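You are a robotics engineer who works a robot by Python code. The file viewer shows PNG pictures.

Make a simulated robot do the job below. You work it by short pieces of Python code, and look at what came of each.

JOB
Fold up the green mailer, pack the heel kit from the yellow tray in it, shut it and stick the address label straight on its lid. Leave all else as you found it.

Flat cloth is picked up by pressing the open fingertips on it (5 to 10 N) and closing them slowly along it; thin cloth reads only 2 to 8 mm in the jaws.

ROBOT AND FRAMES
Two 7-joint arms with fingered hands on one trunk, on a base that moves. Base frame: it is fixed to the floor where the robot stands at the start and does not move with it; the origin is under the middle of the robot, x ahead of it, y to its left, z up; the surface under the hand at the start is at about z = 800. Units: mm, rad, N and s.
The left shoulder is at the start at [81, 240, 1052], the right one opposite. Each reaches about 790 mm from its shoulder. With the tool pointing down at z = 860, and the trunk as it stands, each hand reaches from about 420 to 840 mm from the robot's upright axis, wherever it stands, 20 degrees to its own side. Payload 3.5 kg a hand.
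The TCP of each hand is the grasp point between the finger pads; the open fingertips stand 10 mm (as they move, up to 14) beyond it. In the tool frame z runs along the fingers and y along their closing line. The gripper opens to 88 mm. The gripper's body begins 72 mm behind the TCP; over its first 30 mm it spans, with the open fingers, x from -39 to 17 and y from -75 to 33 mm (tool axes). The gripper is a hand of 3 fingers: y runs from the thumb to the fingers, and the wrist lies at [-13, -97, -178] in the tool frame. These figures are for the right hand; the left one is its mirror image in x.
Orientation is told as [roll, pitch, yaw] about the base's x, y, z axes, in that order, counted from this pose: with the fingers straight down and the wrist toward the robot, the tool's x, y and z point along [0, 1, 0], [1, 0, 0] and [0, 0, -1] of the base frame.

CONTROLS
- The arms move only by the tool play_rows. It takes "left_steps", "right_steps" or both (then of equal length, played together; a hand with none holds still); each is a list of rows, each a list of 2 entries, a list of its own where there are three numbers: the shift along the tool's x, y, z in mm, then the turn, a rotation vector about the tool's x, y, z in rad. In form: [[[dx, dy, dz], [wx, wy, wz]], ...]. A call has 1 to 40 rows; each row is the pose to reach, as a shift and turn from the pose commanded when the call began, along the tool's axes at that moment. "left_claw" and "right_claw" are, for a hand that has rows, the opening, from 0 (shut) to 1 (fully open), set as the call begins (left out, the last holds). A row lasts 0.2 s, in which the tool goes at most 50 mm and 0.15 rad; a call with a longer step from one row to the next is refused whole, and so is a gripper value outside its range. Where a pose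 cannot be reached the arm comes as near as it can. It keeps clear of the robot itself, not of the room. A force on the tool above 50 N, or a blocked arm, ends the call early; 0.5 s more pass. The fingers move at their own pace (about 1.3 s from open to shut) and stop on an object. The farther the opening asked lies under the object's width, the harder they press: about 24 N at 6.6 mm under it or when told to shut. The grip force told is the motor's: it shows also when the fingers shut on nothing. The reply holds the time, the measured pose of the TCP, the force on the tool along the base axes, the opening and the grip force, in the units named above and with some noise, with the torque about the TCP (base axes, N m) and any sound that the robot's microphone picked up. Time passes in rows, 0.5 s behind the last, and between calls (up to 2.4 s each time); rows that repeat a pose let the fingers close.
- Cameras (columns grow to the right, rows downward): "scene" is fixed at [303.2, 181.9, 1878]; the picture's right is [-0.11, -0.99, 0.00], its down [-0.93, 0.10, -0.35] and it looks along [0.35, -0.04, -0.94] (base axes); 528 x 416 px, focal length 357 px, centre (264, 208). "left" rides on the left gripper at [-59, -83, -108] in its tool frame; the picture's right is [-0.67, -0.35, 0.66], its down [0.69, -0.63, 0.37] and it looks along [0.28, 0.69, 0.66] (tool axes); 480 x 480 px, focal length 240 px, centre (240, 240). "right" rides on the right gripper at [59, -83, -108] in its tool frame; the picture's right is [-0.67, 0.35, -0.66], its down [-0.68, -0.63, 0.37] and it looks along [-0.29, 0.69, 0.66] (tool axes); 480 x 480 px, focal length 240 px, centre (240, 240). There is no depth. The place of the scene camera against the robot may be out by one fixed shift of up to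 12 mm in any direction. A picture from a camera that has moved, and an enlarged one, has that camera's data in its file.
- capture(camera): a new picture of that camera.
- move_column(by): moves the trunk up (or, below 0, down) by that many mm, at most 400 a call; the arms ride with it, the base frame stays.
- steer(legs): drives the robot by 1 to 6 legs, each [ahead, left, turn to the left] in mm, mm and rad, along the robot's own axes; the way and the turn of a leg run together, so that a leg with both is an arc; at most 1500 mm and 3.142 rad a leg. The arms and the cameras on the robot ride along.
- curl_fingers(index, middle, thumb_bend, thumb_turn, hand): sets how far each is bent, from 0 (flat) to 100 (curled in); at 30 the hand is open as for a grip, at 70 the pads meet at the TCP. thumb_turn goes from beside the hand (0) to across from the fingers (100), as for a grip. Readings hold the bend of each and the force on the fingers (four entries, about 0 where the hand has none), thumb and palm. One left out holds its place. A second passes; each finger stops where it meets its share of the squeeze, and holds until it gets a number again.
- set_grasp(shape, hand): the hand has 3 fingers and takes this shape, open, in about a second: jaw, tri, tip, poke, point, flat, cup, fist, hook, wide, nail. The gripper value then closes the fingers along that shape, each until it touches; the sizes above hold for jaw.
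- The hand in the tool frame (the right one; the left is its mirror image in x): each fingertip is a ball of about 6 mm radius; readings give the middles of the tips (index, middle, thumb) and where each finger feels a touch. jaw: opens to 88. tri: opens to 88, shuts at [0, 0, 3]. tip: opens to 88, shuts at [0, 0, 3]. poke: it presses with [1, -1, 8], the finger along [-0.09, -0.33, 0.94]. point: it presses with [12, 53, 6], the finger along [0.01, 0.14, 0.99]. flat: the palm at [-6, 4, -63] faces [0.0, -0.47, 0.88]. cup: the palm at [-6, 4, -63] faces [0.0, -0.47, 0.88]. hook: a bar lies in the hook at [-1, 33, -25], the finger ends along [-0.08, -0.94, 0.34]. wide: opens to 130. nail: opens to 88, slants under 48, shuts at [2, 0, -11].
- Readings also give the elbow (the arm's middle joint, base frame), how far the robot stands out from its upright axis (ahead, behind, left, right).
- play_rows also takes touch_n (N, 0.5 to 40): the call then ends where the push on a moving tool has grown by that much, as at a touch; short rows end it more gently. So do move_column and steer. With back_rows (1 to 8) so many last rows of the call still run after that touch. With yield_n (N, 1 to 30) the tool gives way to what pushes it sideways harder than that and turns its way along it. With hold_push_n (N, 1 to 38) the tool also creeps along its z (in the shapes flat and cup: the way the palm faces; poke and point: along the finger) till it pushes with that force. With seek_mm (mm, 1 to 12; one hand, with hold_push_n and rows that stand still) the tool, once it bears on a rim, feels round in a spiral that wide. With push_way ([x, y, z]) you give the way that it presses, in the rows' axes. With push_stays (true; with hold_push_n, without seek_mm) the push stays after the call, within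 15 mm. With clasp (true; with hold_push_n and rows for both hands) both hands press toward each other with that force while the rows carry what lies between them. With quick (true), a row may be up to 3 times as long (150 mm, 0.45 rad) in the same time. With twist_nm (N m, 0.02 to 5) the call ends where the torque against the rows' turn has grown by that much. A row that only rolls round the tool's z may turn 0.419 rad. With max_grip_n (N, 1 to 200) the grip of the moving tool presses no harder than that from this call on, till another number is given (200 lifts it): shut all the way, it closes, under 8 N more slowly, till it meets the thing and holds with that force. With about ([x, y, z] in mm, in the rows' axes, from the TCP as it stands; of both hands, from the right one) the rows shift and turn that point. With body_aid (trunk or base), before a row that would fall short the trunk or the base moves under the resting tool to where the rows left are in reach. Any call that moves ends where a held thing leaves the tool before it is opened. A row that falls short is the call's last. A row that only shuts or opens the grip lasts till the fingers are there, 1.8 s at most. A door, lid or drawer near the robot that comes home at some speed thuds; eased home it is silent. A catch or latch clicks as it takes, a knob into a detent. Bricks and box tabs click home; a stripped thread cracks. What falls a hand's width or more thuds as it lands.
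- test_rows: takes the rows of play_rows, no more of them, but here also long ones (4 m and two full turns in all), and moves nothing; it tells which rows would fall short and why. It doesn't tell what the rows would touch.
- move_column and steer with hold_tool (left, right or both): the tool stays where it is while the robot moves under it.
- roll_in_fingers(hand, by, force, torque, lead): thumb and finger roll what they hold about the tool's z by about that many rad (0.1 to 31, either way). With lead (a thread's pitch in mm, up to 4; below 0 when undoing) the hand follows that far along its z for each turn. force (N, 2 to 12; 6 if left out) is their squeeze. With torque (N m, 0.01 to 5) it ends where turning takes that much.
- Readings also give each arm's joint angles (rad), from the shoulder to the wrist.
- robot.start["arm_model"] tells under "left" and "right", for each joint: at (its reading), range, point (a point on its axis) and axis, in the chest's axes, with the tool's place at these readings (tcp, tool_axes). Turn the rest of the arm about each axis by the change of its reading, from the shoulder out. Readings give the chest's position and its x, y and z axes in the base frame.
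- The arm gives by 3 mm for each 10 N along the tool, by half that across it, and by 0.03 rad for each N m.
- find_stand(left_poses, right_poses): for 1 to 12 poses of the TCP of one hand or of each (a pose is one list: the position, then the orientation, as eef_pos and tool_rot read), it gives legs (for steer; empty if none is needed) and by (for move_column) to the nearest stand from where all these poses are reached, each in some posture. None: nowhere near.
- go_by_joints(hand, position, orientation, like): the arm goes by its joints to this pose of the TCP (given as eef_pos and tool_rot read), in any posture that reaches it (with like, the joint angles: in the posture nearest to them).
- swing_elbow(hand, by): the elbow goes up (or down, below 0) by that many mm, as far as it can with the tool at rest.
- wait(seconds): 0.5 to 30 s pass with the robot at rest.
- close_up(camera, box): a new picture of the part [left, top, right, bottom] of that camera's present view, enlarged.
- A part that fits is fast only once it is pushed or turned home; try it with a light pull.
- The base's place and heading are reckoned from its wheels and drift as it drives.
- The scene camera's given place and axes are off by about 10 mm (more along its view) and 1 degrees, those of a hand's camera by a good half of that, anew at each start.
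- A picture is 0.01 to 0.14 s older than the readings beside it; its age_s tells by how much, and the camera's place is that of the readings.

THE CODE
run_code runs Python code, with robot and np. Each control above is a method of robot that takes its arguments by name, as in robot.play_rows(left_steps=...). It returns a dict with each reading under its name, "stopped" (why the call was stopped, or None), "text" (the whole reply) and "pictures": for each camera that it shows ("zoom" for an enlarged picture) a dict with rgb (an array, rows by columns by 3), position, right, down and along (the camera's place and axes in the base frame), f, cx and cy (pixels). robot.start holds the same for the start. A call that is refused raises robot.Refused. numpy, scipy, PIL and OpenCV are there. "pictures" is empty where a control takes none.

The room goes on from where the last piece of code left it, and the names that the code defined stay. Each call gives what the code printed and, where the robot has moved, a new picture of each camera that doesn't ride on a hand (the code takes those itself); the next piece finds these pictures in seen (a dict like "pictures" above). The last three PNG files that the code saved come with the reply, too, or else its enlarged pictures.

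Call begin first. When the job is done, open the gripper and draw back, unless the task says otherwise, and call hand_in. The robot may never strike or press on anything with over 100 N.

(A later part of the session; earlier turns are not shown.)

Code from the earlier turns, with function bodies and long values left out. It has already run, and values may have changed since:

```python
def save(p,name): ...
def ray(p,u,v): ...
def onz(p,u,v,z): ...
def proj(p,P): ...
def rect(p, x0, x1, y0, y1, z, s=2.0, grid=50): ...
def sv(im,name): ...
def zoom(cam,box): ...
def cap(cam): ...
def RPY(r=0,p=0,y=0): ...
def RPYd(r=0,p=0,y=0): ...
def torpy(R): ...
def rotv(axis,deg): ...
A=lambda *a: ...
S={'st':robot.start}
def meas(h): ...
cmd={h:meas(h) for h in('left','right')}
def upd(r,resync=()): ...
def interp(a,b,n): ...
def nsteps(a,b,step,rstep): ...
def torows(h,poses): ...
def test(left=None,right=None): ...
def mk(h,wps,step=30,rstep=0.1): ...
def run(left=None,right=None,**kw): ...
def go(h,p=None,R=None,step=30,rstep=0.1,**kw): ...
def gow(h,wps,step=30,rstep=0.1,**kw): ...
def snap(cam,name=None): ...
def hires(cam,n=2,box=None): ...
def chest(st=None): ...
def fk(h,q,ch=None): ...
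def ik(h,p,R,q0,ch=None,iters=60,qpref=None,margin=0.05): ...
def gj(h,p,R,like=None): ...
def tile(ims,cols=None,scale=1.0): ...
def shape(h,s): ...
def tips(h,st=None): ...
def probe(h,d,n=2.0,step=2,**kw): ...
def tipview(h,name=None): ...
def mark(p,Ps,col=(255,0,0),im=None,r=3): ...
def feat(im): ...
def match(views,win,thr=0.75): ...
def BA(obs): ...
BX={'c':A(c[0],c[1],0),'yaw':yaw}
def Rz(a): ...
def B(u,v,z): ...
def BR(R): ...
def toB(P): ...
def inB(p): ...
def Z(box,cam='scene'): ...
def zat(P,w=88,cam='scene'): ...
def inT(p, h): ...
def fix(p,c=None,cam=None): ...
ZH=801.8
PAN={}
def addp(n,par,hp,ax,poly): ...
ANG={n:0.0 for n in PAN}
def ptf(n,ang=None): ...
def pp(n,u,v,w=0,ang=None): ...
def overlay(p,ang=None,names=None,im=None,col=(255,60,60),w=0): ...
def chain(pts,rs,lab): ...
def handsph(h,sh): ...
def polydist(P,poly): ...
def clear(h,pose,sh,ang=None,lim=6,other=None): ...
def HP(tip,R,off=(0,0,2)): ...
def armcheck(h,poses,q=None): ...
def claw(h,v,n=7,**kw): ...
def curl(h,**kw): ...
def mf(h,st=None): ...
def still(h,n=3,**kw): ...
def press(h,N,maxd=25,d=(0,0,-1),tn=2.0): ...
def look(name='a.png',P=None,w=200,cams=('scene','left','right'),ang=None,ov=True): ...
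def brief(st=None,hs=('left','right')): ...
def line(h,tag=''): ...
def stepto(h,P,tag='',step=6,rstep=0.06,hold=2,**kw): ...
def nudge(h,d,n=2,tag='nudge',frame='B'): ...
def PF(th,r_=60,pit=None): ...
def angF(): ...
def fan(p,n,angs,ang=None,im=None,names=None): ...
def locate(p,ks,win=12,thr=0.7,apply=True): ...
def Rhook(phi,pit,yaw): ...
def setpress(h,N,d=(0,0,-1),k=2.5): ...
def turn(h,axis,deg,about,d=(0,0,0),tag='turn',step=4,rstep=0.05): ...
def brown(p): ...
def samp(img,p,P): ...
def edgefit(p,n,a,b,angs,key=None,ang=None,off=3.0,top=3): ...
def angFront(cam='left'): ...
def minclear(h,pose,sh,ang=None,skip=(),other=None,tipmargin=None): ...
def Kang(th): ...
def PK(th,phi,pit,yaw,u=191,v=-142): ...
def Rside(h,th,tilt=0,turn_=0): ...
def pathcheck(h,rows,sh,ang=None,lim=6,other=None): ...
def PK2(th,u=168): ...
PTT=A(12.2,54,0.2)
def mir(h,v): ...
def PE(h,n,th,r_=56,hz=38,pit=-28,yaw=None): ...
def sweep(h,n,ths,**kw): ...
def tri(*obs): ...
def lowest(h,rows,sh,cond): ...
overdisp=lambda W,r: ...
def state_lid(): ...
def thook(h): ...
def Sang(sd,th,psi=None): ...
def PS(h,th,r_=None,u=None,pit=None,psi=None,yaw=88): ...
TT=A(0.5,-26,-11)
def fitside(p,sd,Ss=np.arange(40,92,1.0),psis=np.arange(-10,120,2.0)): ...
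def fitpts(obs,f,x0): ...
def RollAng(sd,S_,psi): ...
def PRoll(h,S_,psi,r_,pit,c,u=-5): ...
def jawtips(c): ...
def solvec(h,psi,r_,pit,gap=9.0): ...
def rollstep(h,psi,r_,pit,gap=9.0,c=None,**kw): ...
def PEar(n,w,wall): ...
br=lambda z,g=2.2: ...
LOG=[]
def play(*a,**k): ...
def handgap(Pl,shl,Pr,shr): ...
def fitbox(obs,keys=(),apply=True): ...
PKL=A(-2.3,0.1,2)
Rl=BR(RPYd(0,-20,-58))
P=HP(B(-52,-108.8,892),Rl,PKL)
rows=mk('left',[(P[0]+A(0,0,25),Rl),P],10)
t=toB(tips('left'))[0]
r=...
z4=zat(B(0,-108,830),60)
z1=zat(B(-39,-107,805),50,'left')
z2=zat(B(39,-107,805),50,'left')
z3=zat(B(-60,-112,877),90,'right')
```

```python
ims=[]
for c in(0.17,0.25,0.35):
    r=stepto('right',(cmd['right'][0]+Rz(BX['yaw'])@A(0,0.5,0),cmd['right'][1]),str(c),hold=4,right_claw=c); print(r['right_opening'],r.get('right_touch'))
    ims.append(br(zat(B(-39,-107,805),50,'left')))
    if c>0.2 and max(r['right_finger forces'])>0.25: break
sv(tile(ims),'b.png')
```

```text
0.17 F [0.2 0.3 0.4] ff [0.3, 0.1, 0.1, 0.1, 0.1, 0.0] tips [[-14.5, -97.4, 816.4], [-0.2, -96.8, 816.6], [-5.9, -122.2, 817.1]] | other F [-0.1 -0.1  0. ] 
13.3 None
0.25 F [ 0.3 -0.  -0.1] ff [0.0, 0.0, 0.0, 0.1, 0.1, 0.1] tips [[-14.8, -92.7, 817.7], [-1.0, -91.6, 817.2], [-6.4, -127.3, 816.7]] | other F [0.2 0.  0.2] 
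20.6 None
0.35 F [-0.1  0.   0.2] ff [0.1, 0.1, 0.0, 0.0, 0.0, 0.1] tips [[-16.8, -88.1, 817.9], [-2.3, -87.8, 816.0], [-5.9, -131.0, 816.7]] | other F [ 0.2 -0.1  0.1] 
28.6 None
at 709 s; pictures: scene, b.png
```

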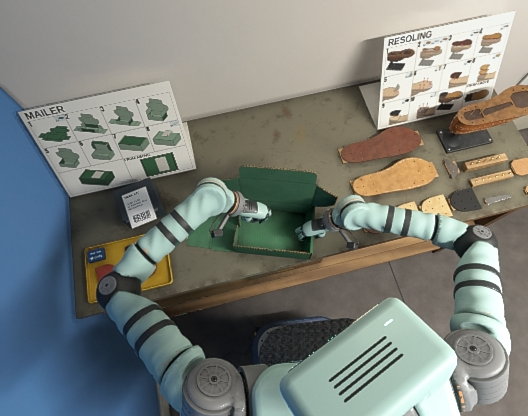

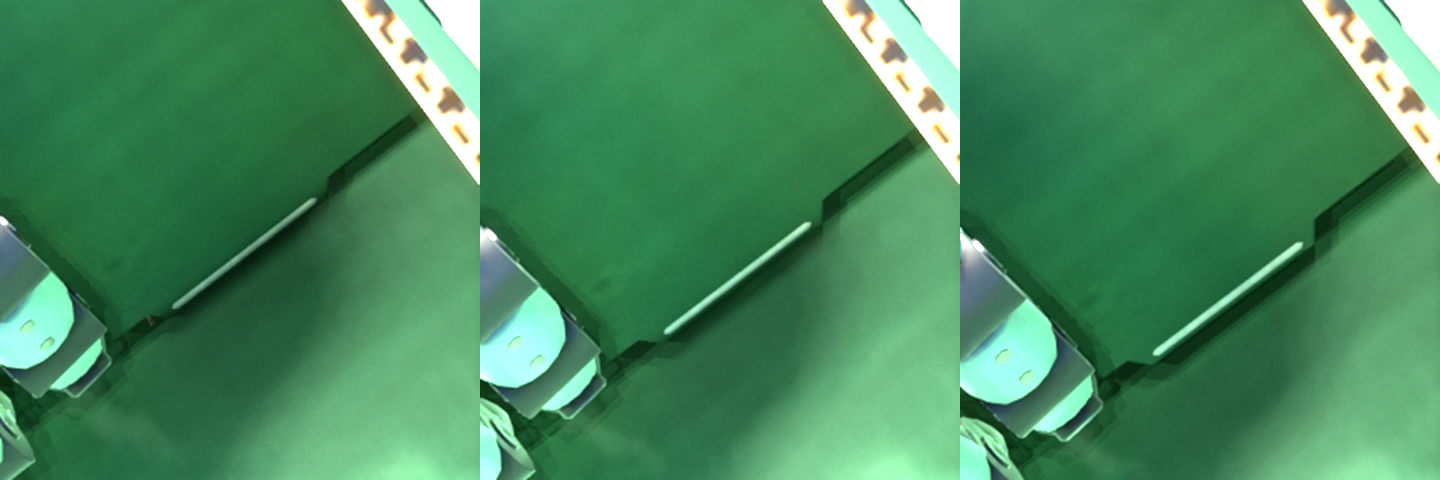

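```python
def rpose(s_th,z,c,pit=0,u=0,h='right'):
    sg=1 if h=='left' else -1
    return HP(B(u,sg*(116-s_th),ZH+z),BR(RPYd(0,pit,-sg*90)),mir(h,jawtips(c)[1]))
for c,z,pit in((0.45,22,0),(0.6,30,-5),(0.75,42,-15),(0.9,48,-22)):
    r=stepto('right',rpose(-9,z,c,pit,u=-3),str(c),hold=2,right_claw=c); print(r['right_opening'],r.get('right_touch'))
zz=Z([170,150,380,290]); locate(zz,[0,1,4,5,17,18],8,0.55)
z3=zat(B(-70,-105,865),120,'right'); z4=zat(B(-40,-100,860),52); z2=zat(B(-30,-95,845),130,'left')
sv(tile([z3['rgb'],br(z4,1.5),br(z2,1.6)]),'b.png')
look()
```

```text
0.45 F [ 0.  -0.2 -0.2] ff [0.0, 0.0, 0.0, 0.0, 0.0, 0.1] tips [[-8.3, -74.3, 823.6], [6.5, -75.2, 822.2], [-2.1, -124.5, 823.3]] | other F [-0.1  0.2 -0. ] 
37.0 None
0.6 F [0.1 0.1 0.3] ff [0.0, 0.0, 0.1, 0.0, 0.0, 0.0] tips [[-9.0, -60.2, 836.5], [4.7, -61.2, 835.2], [-2.7, -126.3, 830.6]] | other F [ 0.2 -0.2  0.4] 
53.2 None
0.75 F [ 0.2  0.1 -0. ] ff [0.1, 0.0, 0.1, 0.0, 0.0, 0.1] tips [[-7.8, -51.2, 863.0], [5.3, -49.8, 862.5], [-2.5, -126.7, 842.7]] | other F [-0.2  0.   0.4] 
68.0 None
0.9 F [0.  0.2 0.1] ff [0.0, 0.1, 0.0, 0.0, 0.0, 0.0] tips [[-6.5, -39.3, 882.4], [7.9, -38.4, 881.6], [-1.4, -124.8, 849.8]] | other F [0.  0.2 0. ] 
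79.5 None
locate n 2 d [-1.3  -0.03] deg 0.37 res [0. 0.]
at 714 s; pictures: scene, b.png, a.png
```

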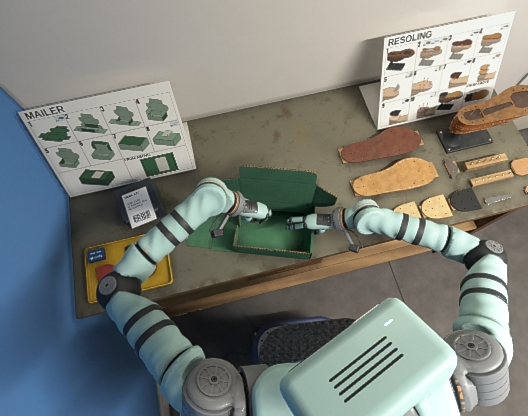

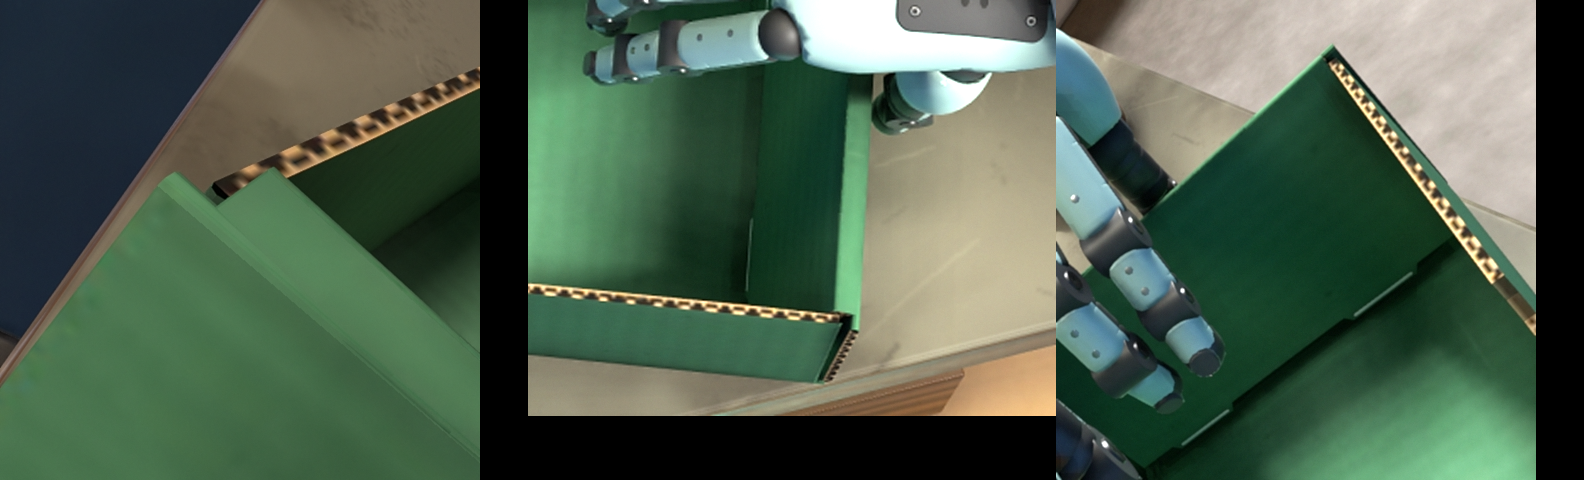

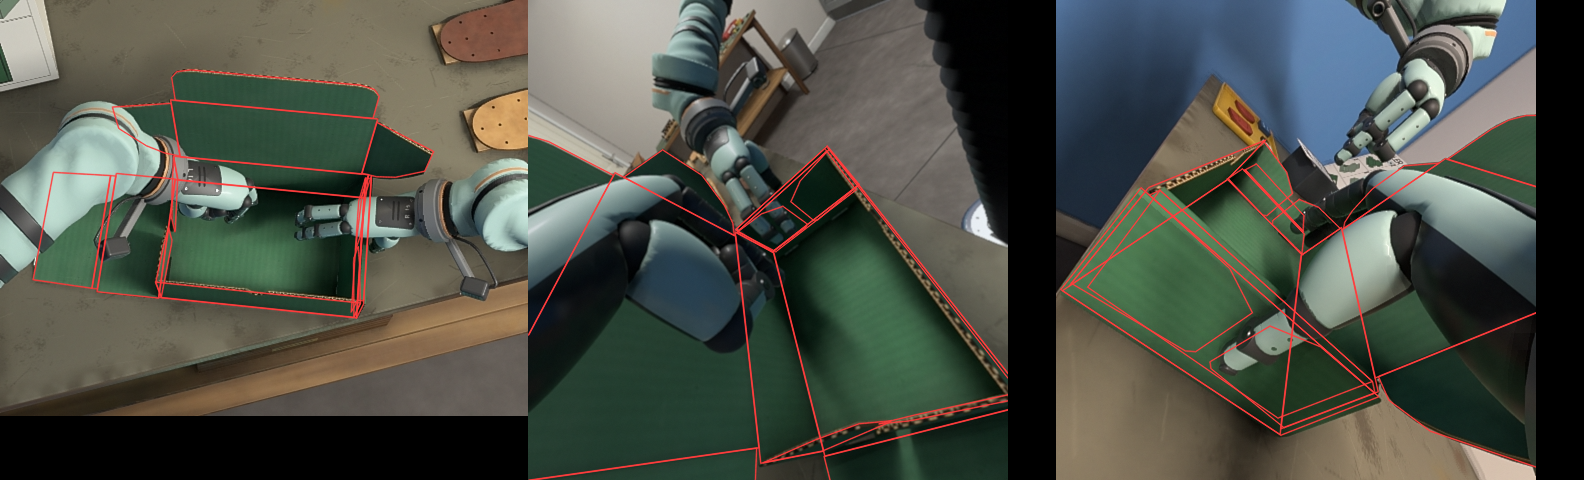

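```python
import inspect
look('a.png',P=B(0,-110,840),w=200)
```

```text
at 714 s; pictures: a.png
```

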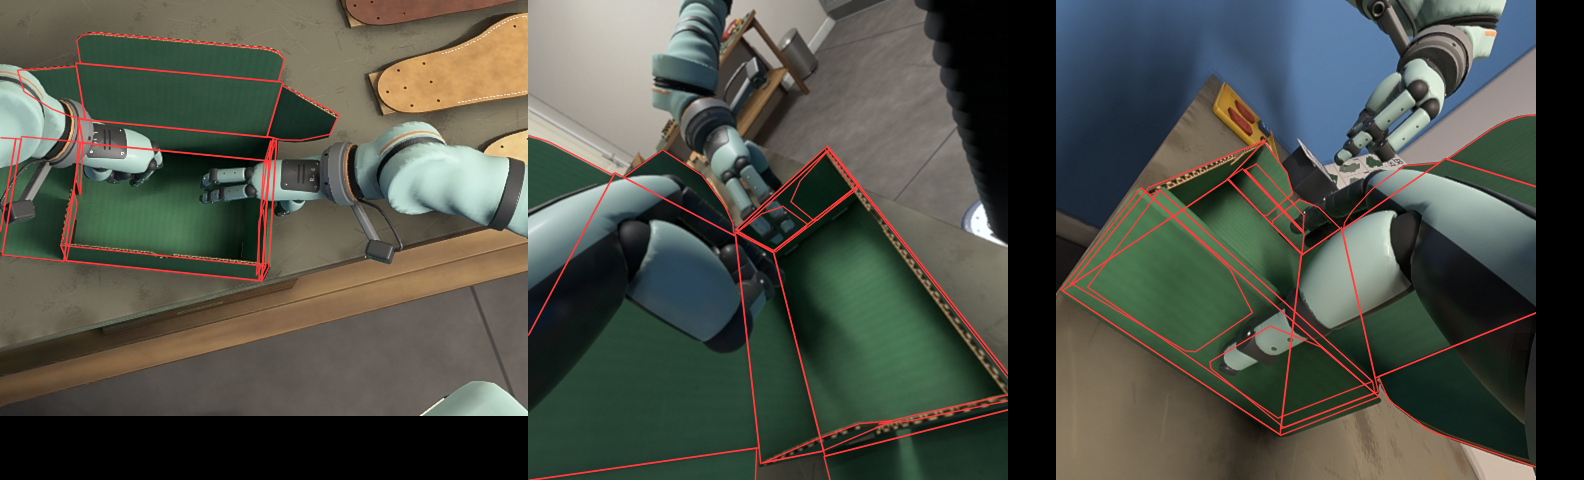

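```python
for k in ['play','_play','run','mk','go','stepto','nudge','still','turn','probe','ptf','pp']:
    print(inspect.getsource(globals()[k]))
print({n:(PAN[n].keys()) for n in ['Sr']})
for n in ['Sr','Rr','Ir','eFr','dr','T']: print(n,{k:np.round(v,1).tolist() if not isinstance(v,str) else v for k,v in PAN[n].items()})
print(PKL,TT,PTT)
z1=zat(B(0,-105,830),w=150,cam='left')
sv(br(z1),'a.png')
```

```text
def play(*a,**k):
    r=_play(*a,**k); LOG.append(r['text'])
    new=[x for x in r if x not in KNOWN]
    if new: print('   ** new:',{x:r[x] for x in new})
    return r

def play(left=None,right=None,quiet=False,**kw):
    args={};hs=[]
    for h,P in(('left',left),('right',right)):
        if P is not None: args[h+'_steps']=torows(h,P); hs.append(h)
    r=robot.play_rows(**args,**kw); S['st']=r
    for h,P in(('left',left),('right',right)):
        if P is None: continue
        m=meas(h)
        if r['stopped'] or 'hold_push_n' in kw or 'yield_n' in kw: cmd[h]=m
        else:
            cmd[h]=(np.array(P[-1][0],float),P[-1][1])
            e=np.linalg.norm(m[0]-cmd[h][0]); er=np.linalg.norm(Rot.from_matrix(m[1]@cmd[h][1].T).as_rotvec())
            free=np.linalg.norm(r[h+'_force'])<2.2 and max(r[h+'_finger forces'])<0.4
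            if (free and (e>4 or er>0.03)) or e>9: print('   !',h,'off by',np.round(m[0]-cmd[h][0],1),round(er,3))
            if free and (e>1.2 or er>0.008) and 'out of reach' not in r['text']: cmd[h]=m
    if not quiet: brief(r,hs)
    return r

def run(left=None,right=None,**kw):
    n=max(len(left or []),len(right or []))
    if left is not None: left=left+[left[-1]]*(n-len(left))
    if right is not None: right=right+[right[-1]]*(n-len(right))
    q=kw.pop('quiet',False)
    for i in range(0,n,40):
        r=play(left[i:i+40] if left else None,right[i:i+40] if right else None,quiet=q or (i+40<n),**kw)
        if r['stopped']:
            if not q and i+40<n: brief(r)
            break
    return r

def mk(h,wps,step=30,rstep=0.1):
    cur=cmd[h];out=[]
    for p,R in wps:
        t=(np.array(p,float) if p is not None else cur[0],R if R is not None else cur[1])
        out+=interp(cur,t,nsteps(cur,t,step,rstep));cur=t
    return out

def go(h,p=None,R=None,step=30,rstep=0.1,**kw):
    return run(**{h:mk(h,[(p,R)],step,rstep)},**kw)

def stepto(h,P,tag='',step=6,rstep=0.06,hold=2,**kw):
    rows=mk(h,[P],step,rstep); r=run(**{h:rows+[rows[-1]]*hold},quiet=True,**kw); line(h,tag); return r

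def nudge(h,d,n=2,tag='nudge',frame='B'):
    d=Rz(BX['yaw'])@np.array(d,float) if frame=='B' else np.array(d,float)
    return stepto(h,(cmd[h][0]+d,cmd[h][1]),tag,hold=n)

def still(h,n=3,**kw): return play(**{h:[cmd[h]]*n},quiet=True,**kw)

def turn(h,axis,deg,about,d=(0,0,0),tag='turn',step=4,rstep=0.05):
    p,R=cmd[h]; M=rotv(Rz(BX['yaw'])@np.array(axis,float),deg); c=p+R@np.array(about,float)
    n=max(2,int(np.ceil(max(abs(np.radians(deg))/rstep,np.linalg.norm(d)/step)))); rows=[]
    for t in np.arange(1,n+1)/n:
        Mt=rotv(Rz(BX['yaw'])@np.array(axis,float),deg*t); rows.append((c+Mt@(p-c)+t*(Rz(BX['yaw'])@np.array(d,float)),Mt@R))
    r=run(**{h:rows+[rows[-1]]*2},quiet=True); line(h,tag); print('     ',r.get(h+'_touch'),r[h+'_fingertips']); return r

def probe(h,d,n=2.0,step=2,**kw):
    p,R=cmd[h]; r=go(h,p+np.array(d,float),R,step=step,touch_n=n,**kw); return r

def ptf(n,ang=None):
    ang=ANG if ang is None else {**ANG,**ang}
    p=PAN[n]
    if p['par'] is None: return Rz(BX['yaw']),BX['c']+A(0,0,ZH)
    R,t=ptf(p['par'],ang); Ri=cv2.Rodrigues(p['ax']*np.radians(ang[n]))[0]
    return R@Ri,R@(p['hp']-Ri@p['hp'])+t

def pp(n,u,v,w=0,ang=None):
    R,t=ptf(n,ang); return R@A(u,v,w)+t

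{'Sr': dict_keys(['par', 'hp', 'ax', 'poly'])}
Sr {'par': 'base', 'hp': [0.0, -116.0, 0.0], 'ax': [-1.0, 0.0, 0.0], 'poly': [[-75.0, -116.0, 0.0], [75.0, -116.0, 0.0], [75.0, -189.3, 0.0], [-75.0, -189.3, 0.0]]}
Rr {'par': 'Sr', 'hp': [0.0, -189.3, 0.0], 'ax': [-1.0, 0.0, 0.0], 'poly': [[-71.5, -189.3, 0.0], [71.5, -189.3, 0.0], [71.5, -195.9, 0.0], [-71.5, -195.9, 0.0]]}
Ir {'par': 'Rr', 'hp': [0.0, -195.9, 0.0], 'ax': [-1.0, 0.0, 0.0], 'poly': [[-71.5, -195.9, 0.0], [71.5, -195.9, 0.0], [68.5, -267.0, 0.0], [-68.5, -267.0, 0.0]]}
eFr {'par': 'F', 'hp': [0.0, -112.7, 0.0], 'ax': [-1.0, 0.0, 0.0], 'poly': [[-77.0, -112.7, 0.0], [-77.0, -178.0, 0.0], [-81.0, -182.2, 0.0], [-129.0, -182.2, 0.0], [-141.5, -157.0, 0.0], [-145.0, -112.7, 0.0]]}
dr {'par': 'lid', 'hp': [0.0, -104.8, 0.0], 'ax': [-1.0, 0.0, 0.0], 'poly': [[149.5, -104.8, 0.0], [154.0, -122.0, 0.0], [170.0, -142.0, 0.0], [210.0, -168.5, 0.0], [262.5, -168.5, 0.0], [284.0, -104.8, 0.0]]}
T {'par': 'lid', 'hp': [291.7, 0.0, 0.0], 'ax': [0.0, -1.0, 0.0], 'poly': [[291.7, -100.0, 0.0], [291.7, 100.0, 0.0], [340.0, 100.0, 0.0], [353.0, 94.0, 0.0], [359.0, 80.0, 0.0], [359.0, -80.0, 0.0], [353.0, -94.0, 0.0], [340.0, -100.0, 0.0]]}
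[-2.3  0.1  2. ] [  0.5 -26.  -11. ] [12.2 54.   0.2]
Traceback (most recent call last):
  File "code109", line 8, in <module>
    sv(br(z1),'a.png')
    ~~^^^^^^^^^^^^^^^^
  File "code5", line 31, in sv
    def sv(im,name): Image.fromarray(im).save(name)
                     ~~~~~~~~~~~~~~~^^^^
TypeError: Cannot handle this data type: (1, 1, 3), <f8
at 714 s; pictures: 1003_zoom.png
```

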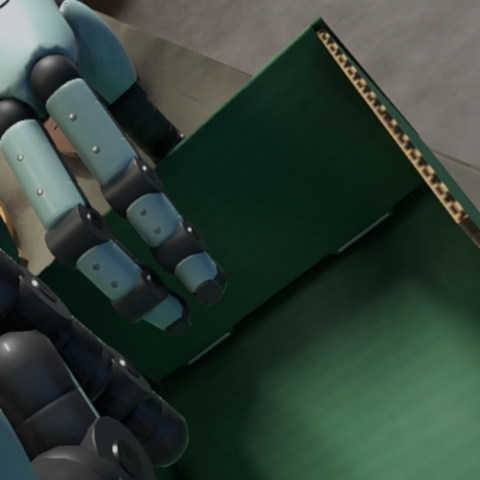

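```python
import re,collections
cnt=collections.Counter()
for t in LOG:
    for l in t.split('\n'):
        cnt[re.sub(r'[-\d\.\[\], ]+',' ',l)[:110]]+=1
for k,v in cnt.most_common(): print(v,k)
z1=zat(B(-40,-98,804),w=60,cam='left'); z2=zat(B(40,-98,804),w=60,cam='left')
g=lambda z,gm=1.8:(255*(np.asarray(z['rgb'])/255.)**(1/gm)).astype(np.uint8)
z3=zat(B(-40,268,803),w=30); 
sv(tile([g(z1),g(z2),g(z3,1.2)]),'a.png')
```

```text
70 clock: 
70 left_eef_pos: 
70 left_tool_rot: 
70 left_force: 
70 left_ft_torque: 
70 left_opening: 
70 left_grip_force: 
70 left_bend: 
70 left_finger forces: 
70 left_fingertips: 
70 left_joint angles: 
70 left_elbow: 
70 right_eef_pos: 
70 right_tool_rot: 
70 right_force: 
70 right_ft_torque: 
70 right_opening: 
70 right_grip_force: 
70 right_shape: jaw
70 right_bend: 
70 right_finger forces: 
70 right_fingertips: 
70 right_joint angles: 
70 right_elbow: 
70 trunk travel left (down up): 
70 robot x y heading: 
70 stands out: 
70 chest position: 
70 chest axes: 
65 left_mean force: 
65 right_mean force: 
63 right_touch: 
57 left joints allow a turn about the tool's z of: 
37 left_touch: 
33 left_shape: point
31 left_shape: poke
13 right joints allow a turn about the tool's z of: 
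6 left_shape: jaw
at 714 s; pictures: a.png
```

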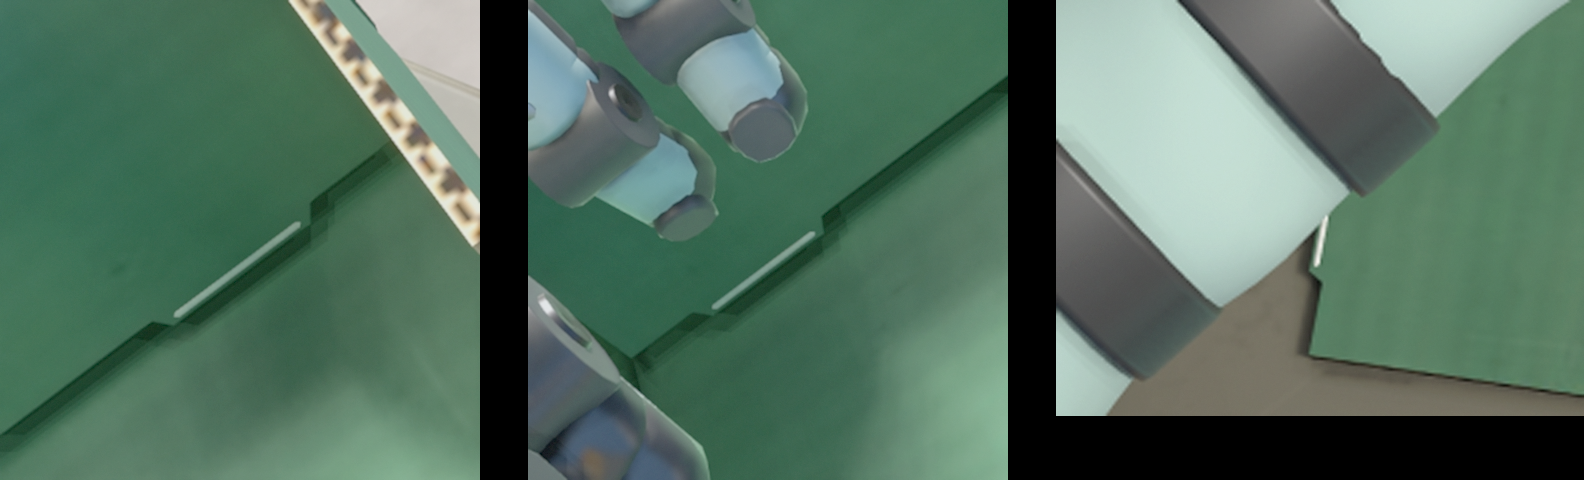

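```python
def gm(z,g=1.8): return (255*(np.asarray(z['rgb'])/255.)**(1/g)).astype(np.uint8)
def tabs(sd='r',v=104,w=60,cam='left',us=(-40,40)):
    s=1 if sd=='l' else -1
    return [zat(B(u,s*v,804),w=w,cam=cam) for u in us]
for c,z,pit in [(0.7,42,-18),(0.5,36,-14),(0.35,32,-10)]:
    P=rpose(-8.5,z,c,pit,u=0)
    print(clear('right',P,c,{'Ir':77},lim=1))
    r=stepto('right',P,f'c={c}',step=5,right_claw=c); print('   ',r.get('right_touch'),r['right_opening'])
ims=[gm(z) for z in tabs()]
sv(tile(ims),'a.png')
```

```text
['Sr:th_tip -0.5']
c=0.7 F [ 0.1  0.1 -0. ] ff [0.1, 0.0, 0.0, 0.1, 0.0, 0.0] tips [[-6.0, -55.6, 864.1], [8.7, -55.0, 864.4], [-0.5, -125.4, 841.7]] | other F [ 0.2 -0.1  0.1] 
    None 62.1
['Sr:th_tip -1.9']
c=0.5 F [-0.1 -0.1 -0. ] ff [0.1, 0.0, 0.1, 0.0, 0.3, 0.0] tips [[-5.5, -72.8, 851.7], [8.5, -71.7, 851.0], [-1.2, -122.5, 839.0]] | other F [ 0.4 -0.2 -0.1] 
    None 40.3
['Sr:th_tip -3.1']
c=0.35 F [ 0.1 -0.4 -0.2] ff [0.0, 0.0, 0.0, 0.1, 0.0, 0.0] tips [[-4.3, -81.7, 839.8], [9.4, -82.8, 839.5], [0.8, -124.7, 833.7]] | other F [-0.1  0.  -0. ] 
    None 30.6
at 718 s; pictures: scene, a.png
```

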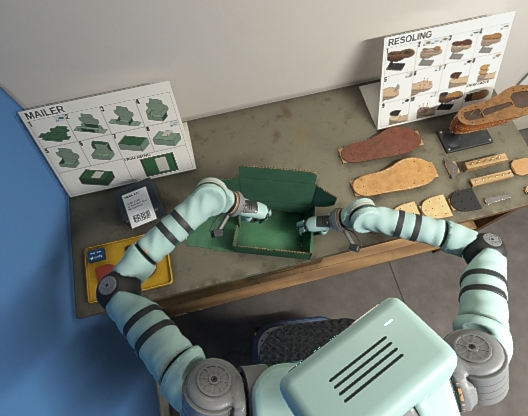

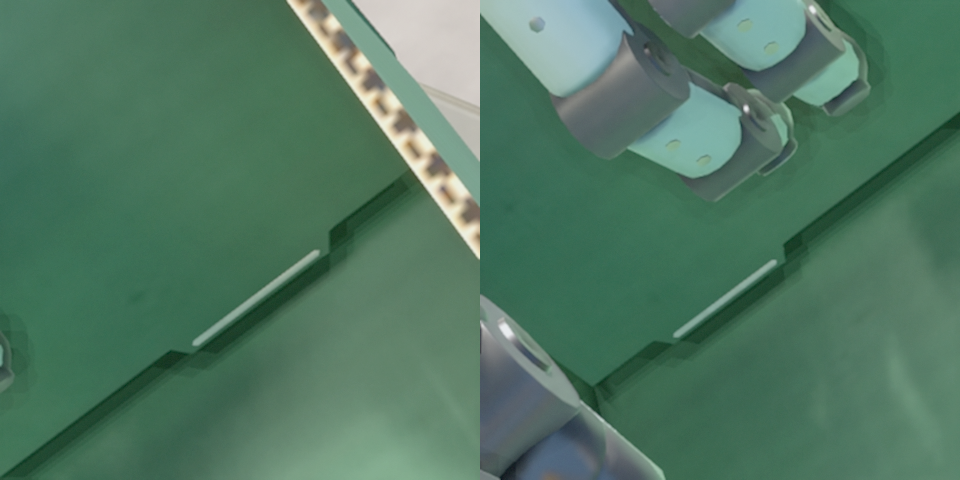

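```python
ims=[]
for c,z,pit in [(0.24,30,-6),(0.17,29,-4),(0.11,28,-3),(0.0,28,-2)]:
    P=rpose(-7.5,z,max(c,0.09),pit,u=0)
    r=stepto('right',P,f'c={c}',step=3,hold=4,right_claw=c); print('   ',r.get('right_touch'),r['right_opening'],r['right_grip_force'])
    ims.append(gm(zat(B(-40,-104,804),w=50,cam='left')))
sv(tile(ims,cols=2),'a.png')
```

```text
c=0.24 F [ 0.3 -0.1 -0. ] ff [0.3, 0.0, 0.0, 0.0, 0.1, 0.0] tips [[-4.5, -96.3, 833.7], [9.0, -92.8, 833.6], [0.9, -119.2, 832.2]] | other F [ 0.  -0.2 -0.1] 
    [[5.0, 5.6, 1.8], None, None] 16.8 1.7
   ** new: {'stopped in row 6 (right hand)': 'the held thing left the tool; the commanded pose is now the measured one'}
c=0.17 F [0.2 0.5 0. ] ff [0.1, 0.3, 0.0, 0.1, 0.1, 0.0] tips [[-4.9, -96.3, 831.5], [9.5, -97.8, 831.3], [0.6, -124.2, 830.7]] | other F [-0.1 -0.3  0.1] ['stopped in row 6 (right hand): the held thing left the tool; the commanded pose is now the measured one']
    None 13.2 0.1
c=0.11 F [ 0.1 -0.1  0.1] ff [2.3, 1.4, 0.0, 0.1, 3.5, 0.0] tips [[-4.8, -104.6, 829.8], [8.5, -103.7, 830.3], [0.1, -122.6, 829.5]] | other F [-0.1  0.   0.1] 
    [[5.4, 4.9, 2.2], [-9.3, 5.5, 3.7], [0.1, -3.5, 1.6]] 10.1 4.5
c=0.0 F [-0.2  0.2 -0.1] ff [5.1, 3.4, 0.0, 0.1, 8.3, 0.1] tips [[-4.1, -104.2, 831.1], [8.7, -105.1, 830.3], [0.0, -122.3, 831.0]] | other F [ 0.  -0.4 -0. ] 
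    [[4.3, 4.6, 1.5], [-9.3, 4.6, 2.7], [0.0, -4.1, 1.5]] 10.6 12.0
at 724 s; pictures: scene, a.png
```

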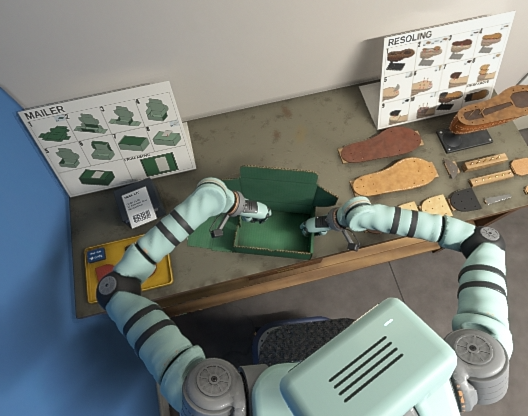

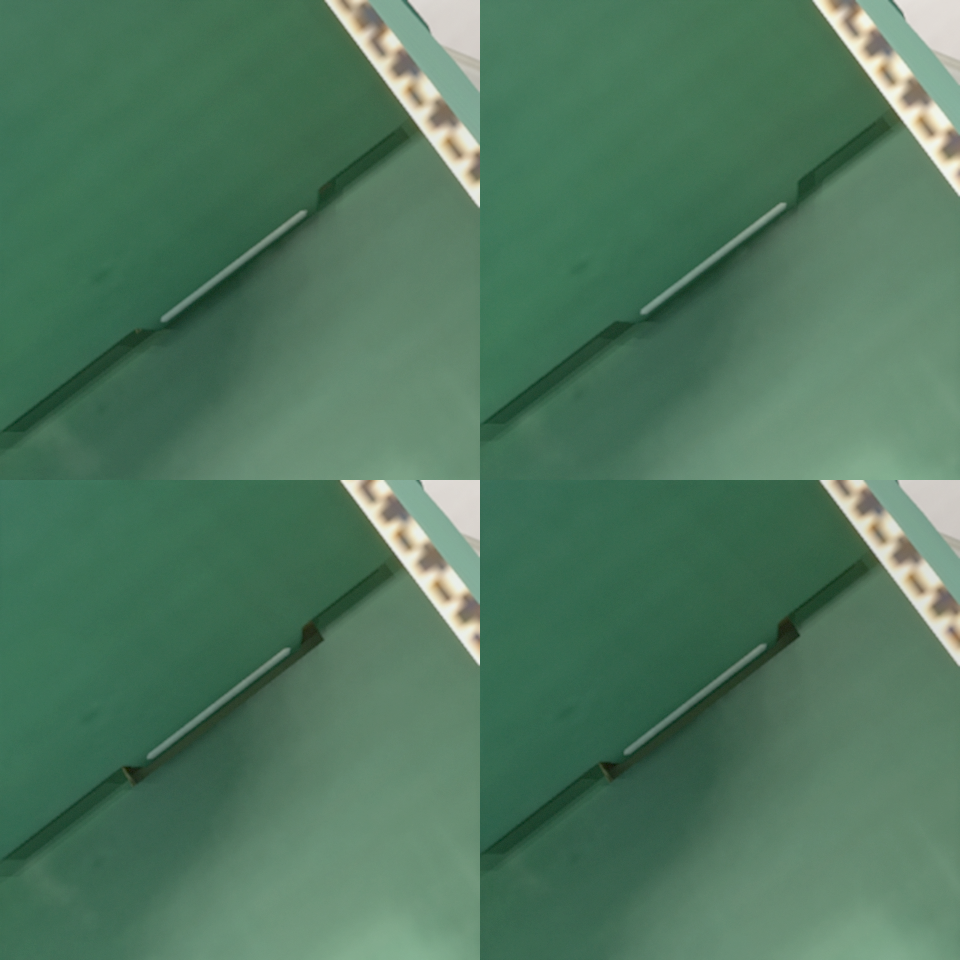

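```python
Rp=BR(RPYd(0,-20,-58))
for u in (-52,-58,-62):
    P=HP(B(u,-109.5,884),Rp,PKL)
    print(u,handgap(P,'poke',cmd['right'],'shut'),clear('left',P,'poke',lim=8))
P0=HP(B(-56,-109.5,897),Rp,PKL)
rows=mk('left',[(P0[0]+A(0,0,35)+Rz(BX['yaw'])@A(-10,40,0),Rp),P0],step=20)
print(min(handgap(P,'poke',cmd['right'],'shut') for P in rows))
pathcheck('left',rows,'poke',lim=5)
print(test(left=rows)['text'][:400])
```

```text
-52 (np.float64(6.9), np.str_('md'), np.str_('palm')) ['eFr:ix_tip 6.2', 'Sr:ix_tip 3.3', 'Rr:ix_tip 0.4', 'Ir:ix_tip 1.9']
-58 (np.float64(12.7), np.str_('md'), np.str_('palm')) ['eFr:ix_tip 5.7', 'Sr:ix_tip 3.3', 'Rr:ix_tip 0.4', 'Ir:ix_tip 1.9']
-62 (np.float64(16.6), np.str_('md'), np.str_('palm')) ['F:ix_tip 7.7', 'eFr:ix_tip 5.4', 'Sr:ix_tip 3.3', 'Rr:ix_tip 0.4', 'Ir:ix_tip 1.9']
(np.float64(15.5), np.str_('md'), np.str_('palm'))
 path left 10 rows; close: [] ... 
every row is in reach
left fingertips at the last pose, as now bent (base frame): [[536.0, 26.0, 896.0], [539.0, 46.0, 934.0], [527.0, 40.0, 929.0]]
at 724 s; pictures: scene
```

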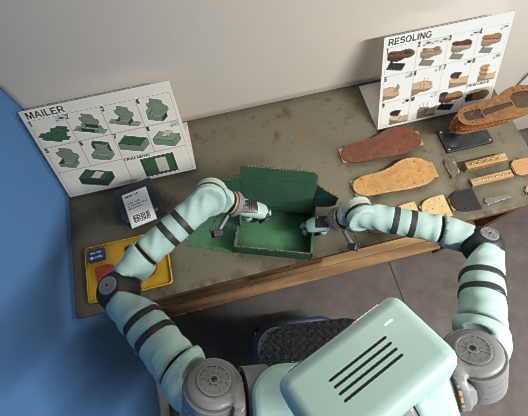

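```python
r=run(left=rows+[rows[-1]]*2,quiet=True); line('left')
look('a.png',P=B(-40,-110,860),w=110,cams=('scene','left','right'))
z=zat(B(-40,-106,806),w=70,cam='left'); z2=zat(B(-56,-110,880),w=90,cam='left'); z3=zat(B(-56,-110,880),w=90,cam='right')
sv(tile([gm(z),gm(z2),gm(z3)]),'b.png')
```

```text
F [ 0.6 -0.6 -0.8] ff [0.1, 0.1, 0.1, 0.1, 0.0, 0.0] tips [[-55.1, -112.4, 897.0], [-55.6, -92.2, 935.3], [-65.8, -100.1, 931.3]] | other F [-0.4  0.2  0.2]
at 727 s; pictures: scene, a.png, b.png
```

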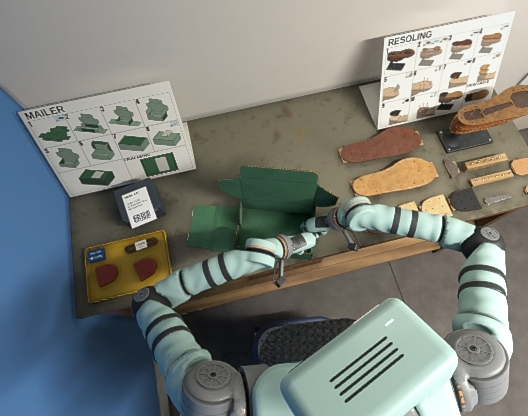

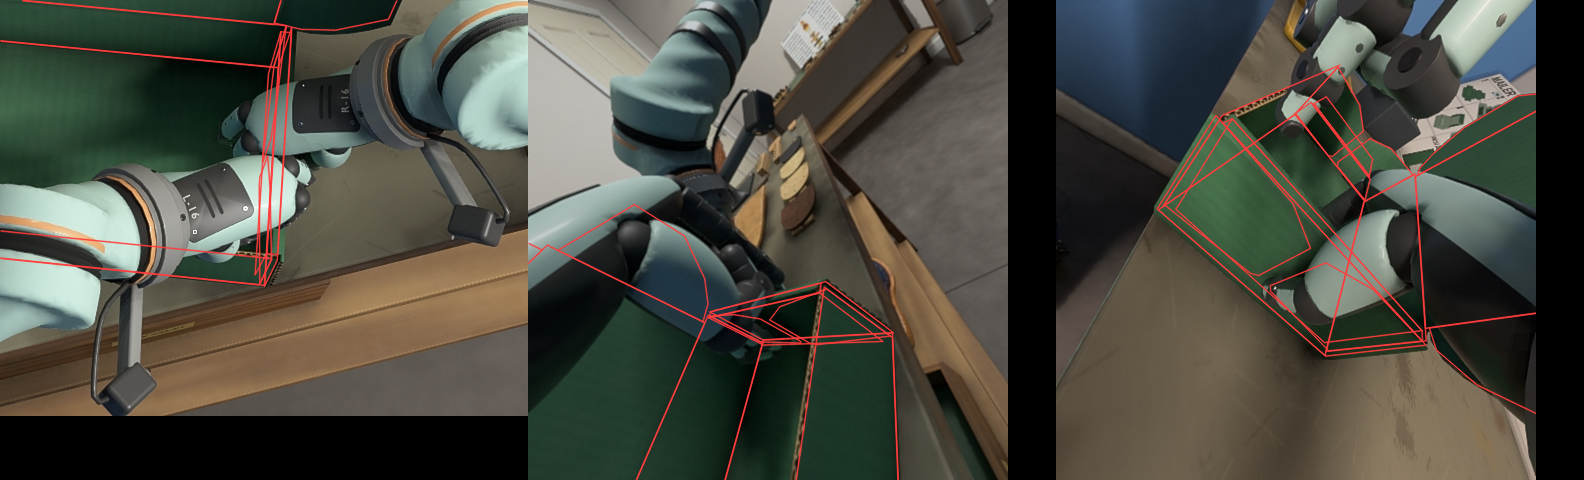

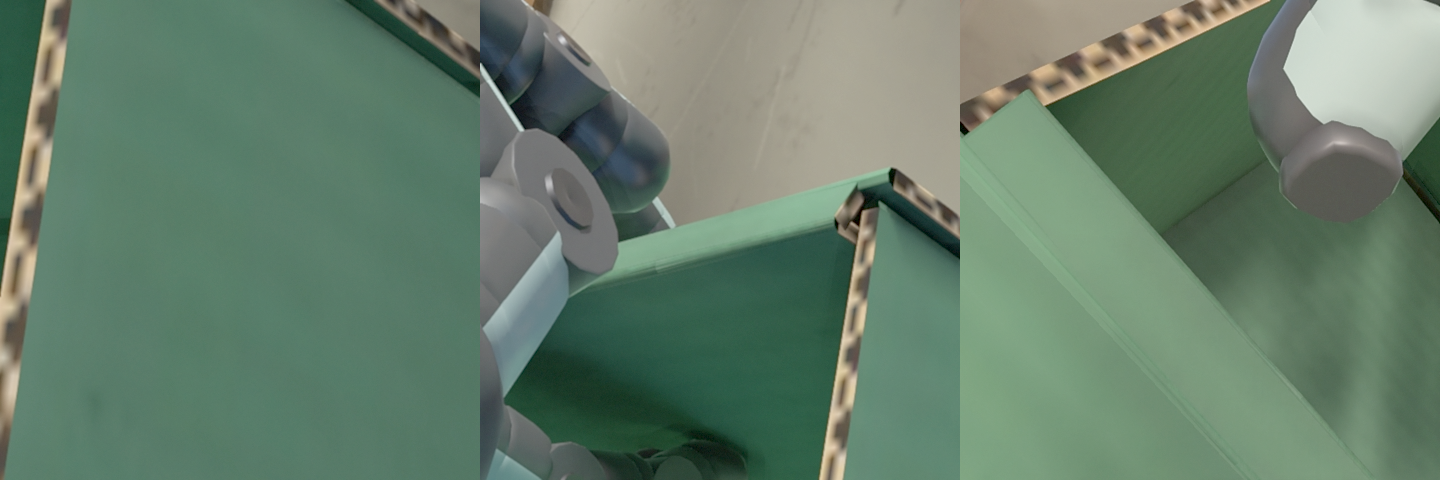

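```python
t=toB(tips('left'))[0]
nudge('left',(0,-109.0-t[1],0))
t=toB(tips('left'))[0]
r=probe('left',(0,0,-18),n=1.5,step=1.5,quiet=True); line('left','touch'); print(r.get('left_touch'))
ims=[gm(zat(B(-72,-111,876),w=40,cam='left'))]
for i in range(5):
    r=nudge('left',(0,0,-2),n=3); print('    ',r.get('left_touch'),r['right_opening'],r['left_fingertips'][0])
    if mf('left')[2]>26: break
ims.append(gm(zat(B(-72,-111,876),w=40,cam='left')))
sv(tile(ims),'a.png')
```

```text
nudge F [-0.2 -0.  -0.1] ff [0.0, 0.0, 0.0, 0.0, 0.0, 0.0] tips [[-56.5, -108.6, 895.4], [-56.9, -88.4, 933.7], [-67.1, -96.3, 929.7]] | other F [ 0.   0.2 -0. ] 
   ** new: {'stopped in row 11 (left hand)': "the force on the tool changed by as much as was asked; the commanded pose now lies on the row's line, as far along as the tool got"}
touch F [ 0.6 -0.2  1.3] ff [1.5, 0.0, 0.1, 0.0, 0.1, 0.0] tips [[-56.0, -108.4, 882.1], [-56.5, -88.2, 920.4], [-66.7, -96.1, 916.4]] | other F [-0.5  0.2  0.7] ["stopped in row 11 (left hand): the force on the tool changed by as much as was asked; the commanded pose now lies on the row's line, as far along as the tool got"]
[[-0.5, 4.0, 9.1], None, None]
nudge F [ 0.2 -0.4  3.8] ff [3.7, 0.1, 0.1, 0.0, 0.1, 0.1] tips [[-56.3, -107.5, 881.6], [-56.6, -88.2, 920.3], [-66.8, -96.1, 916.3]] | other F [0.3 0.2 0. ] 
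     [[-1.3, 2.8, 7.7], None, None] 10.2 [-2.0, -0.4, 3.6]
nudge F [0.3 0.5 8. ] ff [8.3, 0.1, 0.0, 0.0, 0.1, 0.0] tips [[-56.3, -108.2, 881.8], [-56.8, -88.0, 919.9], [-67.0, -95.9, 915.9]] | other F [0.4 0.1 0. ] 
     [[-0.5, 3.9, 8.0], None, None] 10.2 [-2.3, 0.5, 3.4]
nudge F [-1.  -0.  12.4] ff [12.0, 0.0, 0.0, 0.1, 0.0, 0.1] tips [[-55.5, -107.4, 882.1], [-55.9, -88.1, 919.9], [-66.1, -96.0, 915.9]] | other F [ 1.4 -0.3 -0. ] 
     [[-2.1, 1.9, 7.5], None, None] 10.2 [-1.9, -0.2, 2.8]
nudge F [-1.   0.9 15.4] ff [15.7, 0.0, 0.0, 0.0, 0.1, 0.0] tips [[-57.1, -108.0, 883.0], [-58.0, -87.6, 920.2], [-68.1, -95.5, 916.2]] | other F [ 2.3 -0.7 -0. ] 
     [[-0.5, 4.1, 8.0], None, None] 10.2 [-2.2, 1.1, 2.6]
   ! left off by [-1.5  1.   9. ] 0.009
nudge F [-4.4  2.6 18.6] ff [17.5, 0.0, 0.0, 0.0, 0.0, 0.0] tips [[-56.1, -108.4, 881.7], [-58.4, -87.3, 919.3], [-68.5, -95.2, 915.3]] | other F [ 2.9 -1.9  0. ] 
     [[-1.1, 4.4, 8.1], None, None] 10.2 [-1.3, 2.1, 3.4]
at 735 s; pictures: scene, a.png
```

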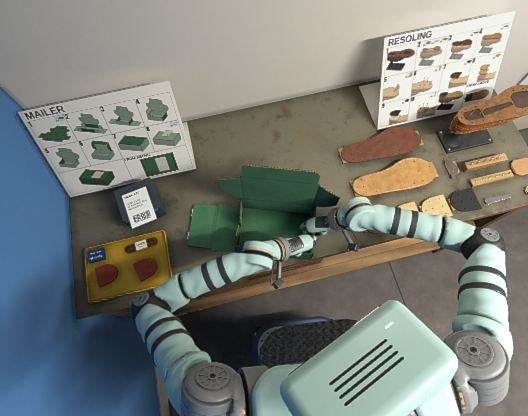

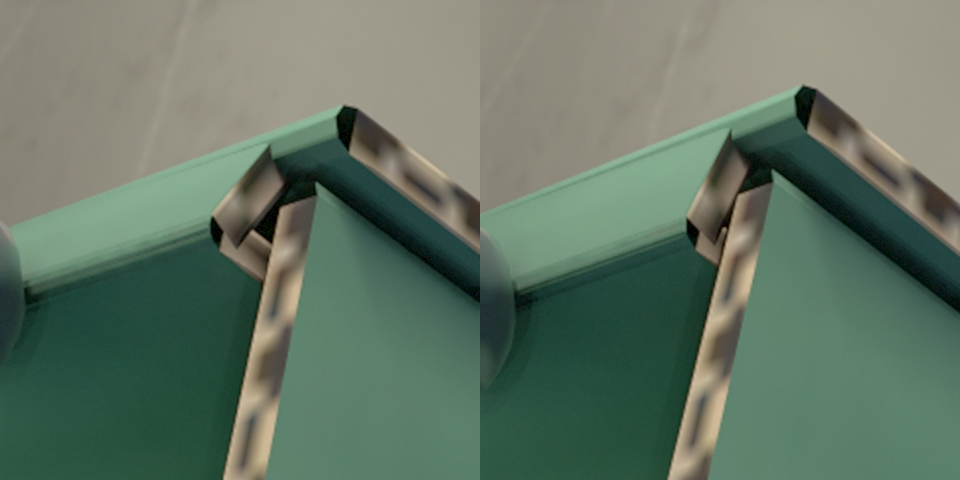

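```python
ims=[]
for i in range(7):
    f=mf('left')@Rz(BX['yaw'])
    r=nudge('left',(np.clip(f[0]*0.12,-0.7,0.7),np.clip(f[1]*0.12,-0.7,0.7),-2),n=3); print('    ',r.get('left_touch'),r['right_opening'],r['left_fingertips'][0])
    if i in(2,): ims.append(gm(zat(B(-72,-111,876),w=40,cam='left')))
    if mf('left')[2]>34 or r['stopped']: break
ims.append(gm(zat(B(-72,-111,876),w=40,cam='left')))
ims.append(gm(zat(B(-56,-110,880),w=90,cam='right')))
sv(tile(ims),'a.png')
```

```text
! left off by [-1.   1.6  9. ] 0.013
   ** new: {'heard': 'click, click'}
nudge F [-5.1  2.8 21.2] ff [21.6, 0.0, 0.1, 0.1, 0.1, 0.0] tips [[-54.8, -108.6, 879.6], [-58.6, -86.2, 917.2], [-68.8, -94.1, 913.2]] | other F [ 2.8 -2.2 -0.2] ['heard: click, click']
     [[-0.9, 7.0, 7.6], None, None] 10.1 [-0.7, 3.7, 4.2]
   ! left off by [-0.4  0.6 11. ] 0.016
nudge F [-5.   3.2 24.5] ff [26.3, 0.1, 0.0, 0.1, 0.1, 0.0] tips [[-54.7, -109.1, 879.6], [-58.5, -86.7, 917.2], [-68.7, -94.5, 913.2]] | other F [ 3.  -2.4  0.1] 
     [[0.0, 7.5, 7.5], None, None] 10.1 [-0.7, 3.7, 4.2]
   ! left off by [-0.1  1.  12.7] 0.021
nudge F [-2.9  2.9 28.5] ff [29.8, 0.1, 0.1, 0.0, 0.0, 0.0] tips [[-55.0, -108.2, 879.3], [-59.0, -85.7, 916.8], [-69.2, -93.6, 912.8]] | other F [ 3.4 -1.9  0. ] 
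     [[-0.4, 7.0, 7.9], None, None] 10.1 [-0.7, 3.7, 4.2]
   ! left off by [ 0.6  1.9 15.5] 0.023
nudge F [-1.8  2.8 32.9] ff [34.8, 0.1, 0.0, 0.0, 0.0, 0.0] tips [[-54.8, -106.9, 880.1], [-58.8, -84.2, 917.5], [-69.0, -92.1, 913.6]] | other F [ 3.5 -1.9 -0.6] 
     [[-0.7, 7.0, 7.6], None, None] 10.0 [-0.7, 3.7, 4.2]
   ! left off by [ 0.6  1.6 17.3] 0.026
nudge F [-1.3  2.  38.1] ff [39.8, 0.1, 0.0, 0.1, 0.1, 0.0] tips [[-55.0, -106.8, 879.9], [-59.1, -84.1, 917.3], [-69.3, -92.0, 913.3]] | other F [ 3.8 -1.8  0.1] 
     [[-1.9, 8.3, 8.5], None, None] 10.0 [-0.7, 3.7, 4.2]
at 740 s; pictures: scene, a.png
```

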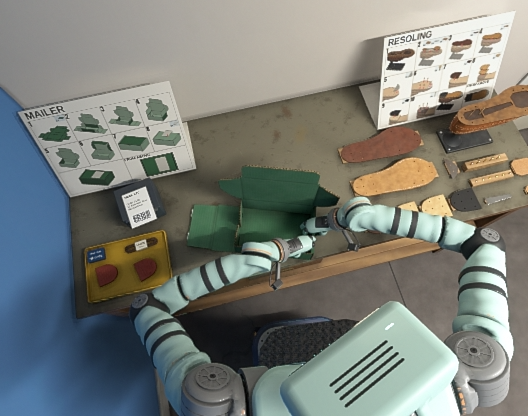

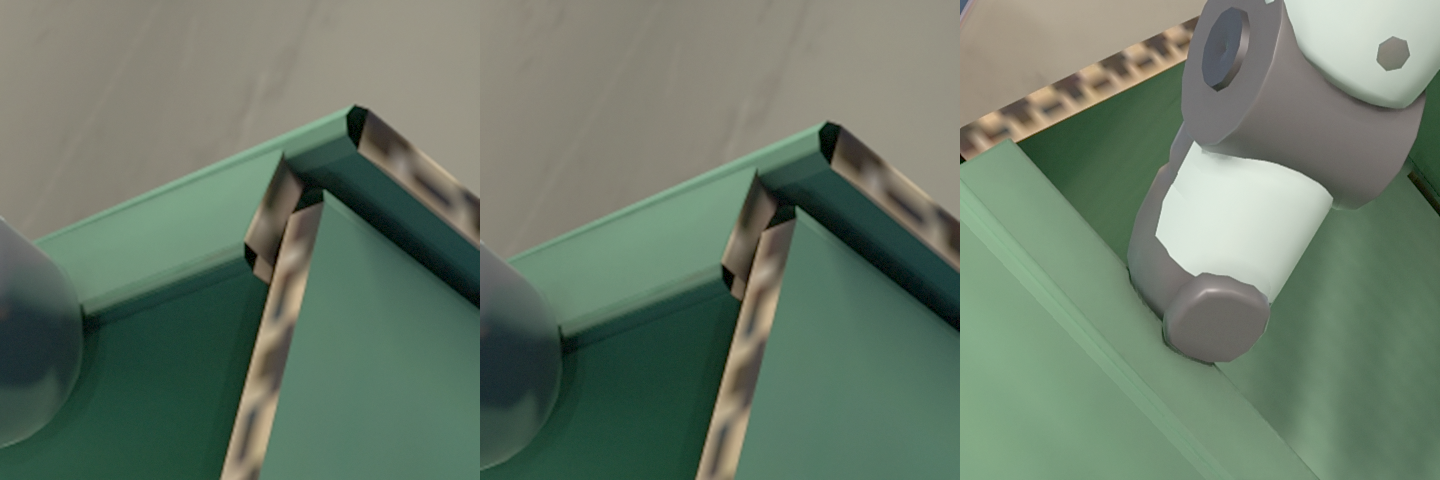

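```python
nudge('left',(0,0,7),n=2)
P=rpose(-9.5,30,0.4,-2,u=0)
stepto('right',P,'open',step=3,hold=5,right_claw=0.4)
nudge('left',(0,0,25),n=2)
Pl=(B(-10,20,935),BR(RPYd(0,-20,-80)))
rows=mk('left',[(cmd['left'][0]+A(0,0,20)+Rz(BX['yaw'])@A(0,40,0),None),Pl],step=25)
r=run(left=rows+[rows[-1]],quiet=True); line('left')
ims=[gm(z) for z in tabs()]
sv(tile(ims),'a.png')
```

```text
! left off by [ 1.5  0.4 11. ] 0.016
nudge F [ 0.   0.5 22.8] ff [24.0, 0.1, 0.0, 0.0, 0.0, 0.1] tips [[-54.7, -108.1, 881.3], [-57.8, -85.3, 918.1], [-67.9, -93.2, 914.2]] | other F [ 2.2 -0.6  0.2] 
open F [ 0.2 -0.1  0. ] ff [0.0, 0.0, 0.0, 0.0, 0.0, 0.1] tips [[-6.2, -79.0, 832.6], [7.5, -79.3, 832.7], [-0.1, -126.5, 830.9]] | other F [ 1.4  0.8 22.3] 
nudge F [ 0.4 -0.1 -0.2] ff [0.1, 0.0, 0.0, 0.0, 0.0, 0.0] tips [[-58.5, -104.0, 895.7], [-57.4, -85.9, 932.7], [-67.6, -93.8, 928.7]] | other F [ 0.  -0.2  0. ] 
 F [-0.9  0.   0. ] ff [0.0, 0.0, 0.0, 0.0, 0.0, 0.1] tips [[-12.8, 20.5, 932.6], [-6.0, 37.6, 969.2], [-18.3, 34.1, 965.1]] | other F [ 0.2 -0.3  0.6]
at 748 s; pictures: scene, a.png
```

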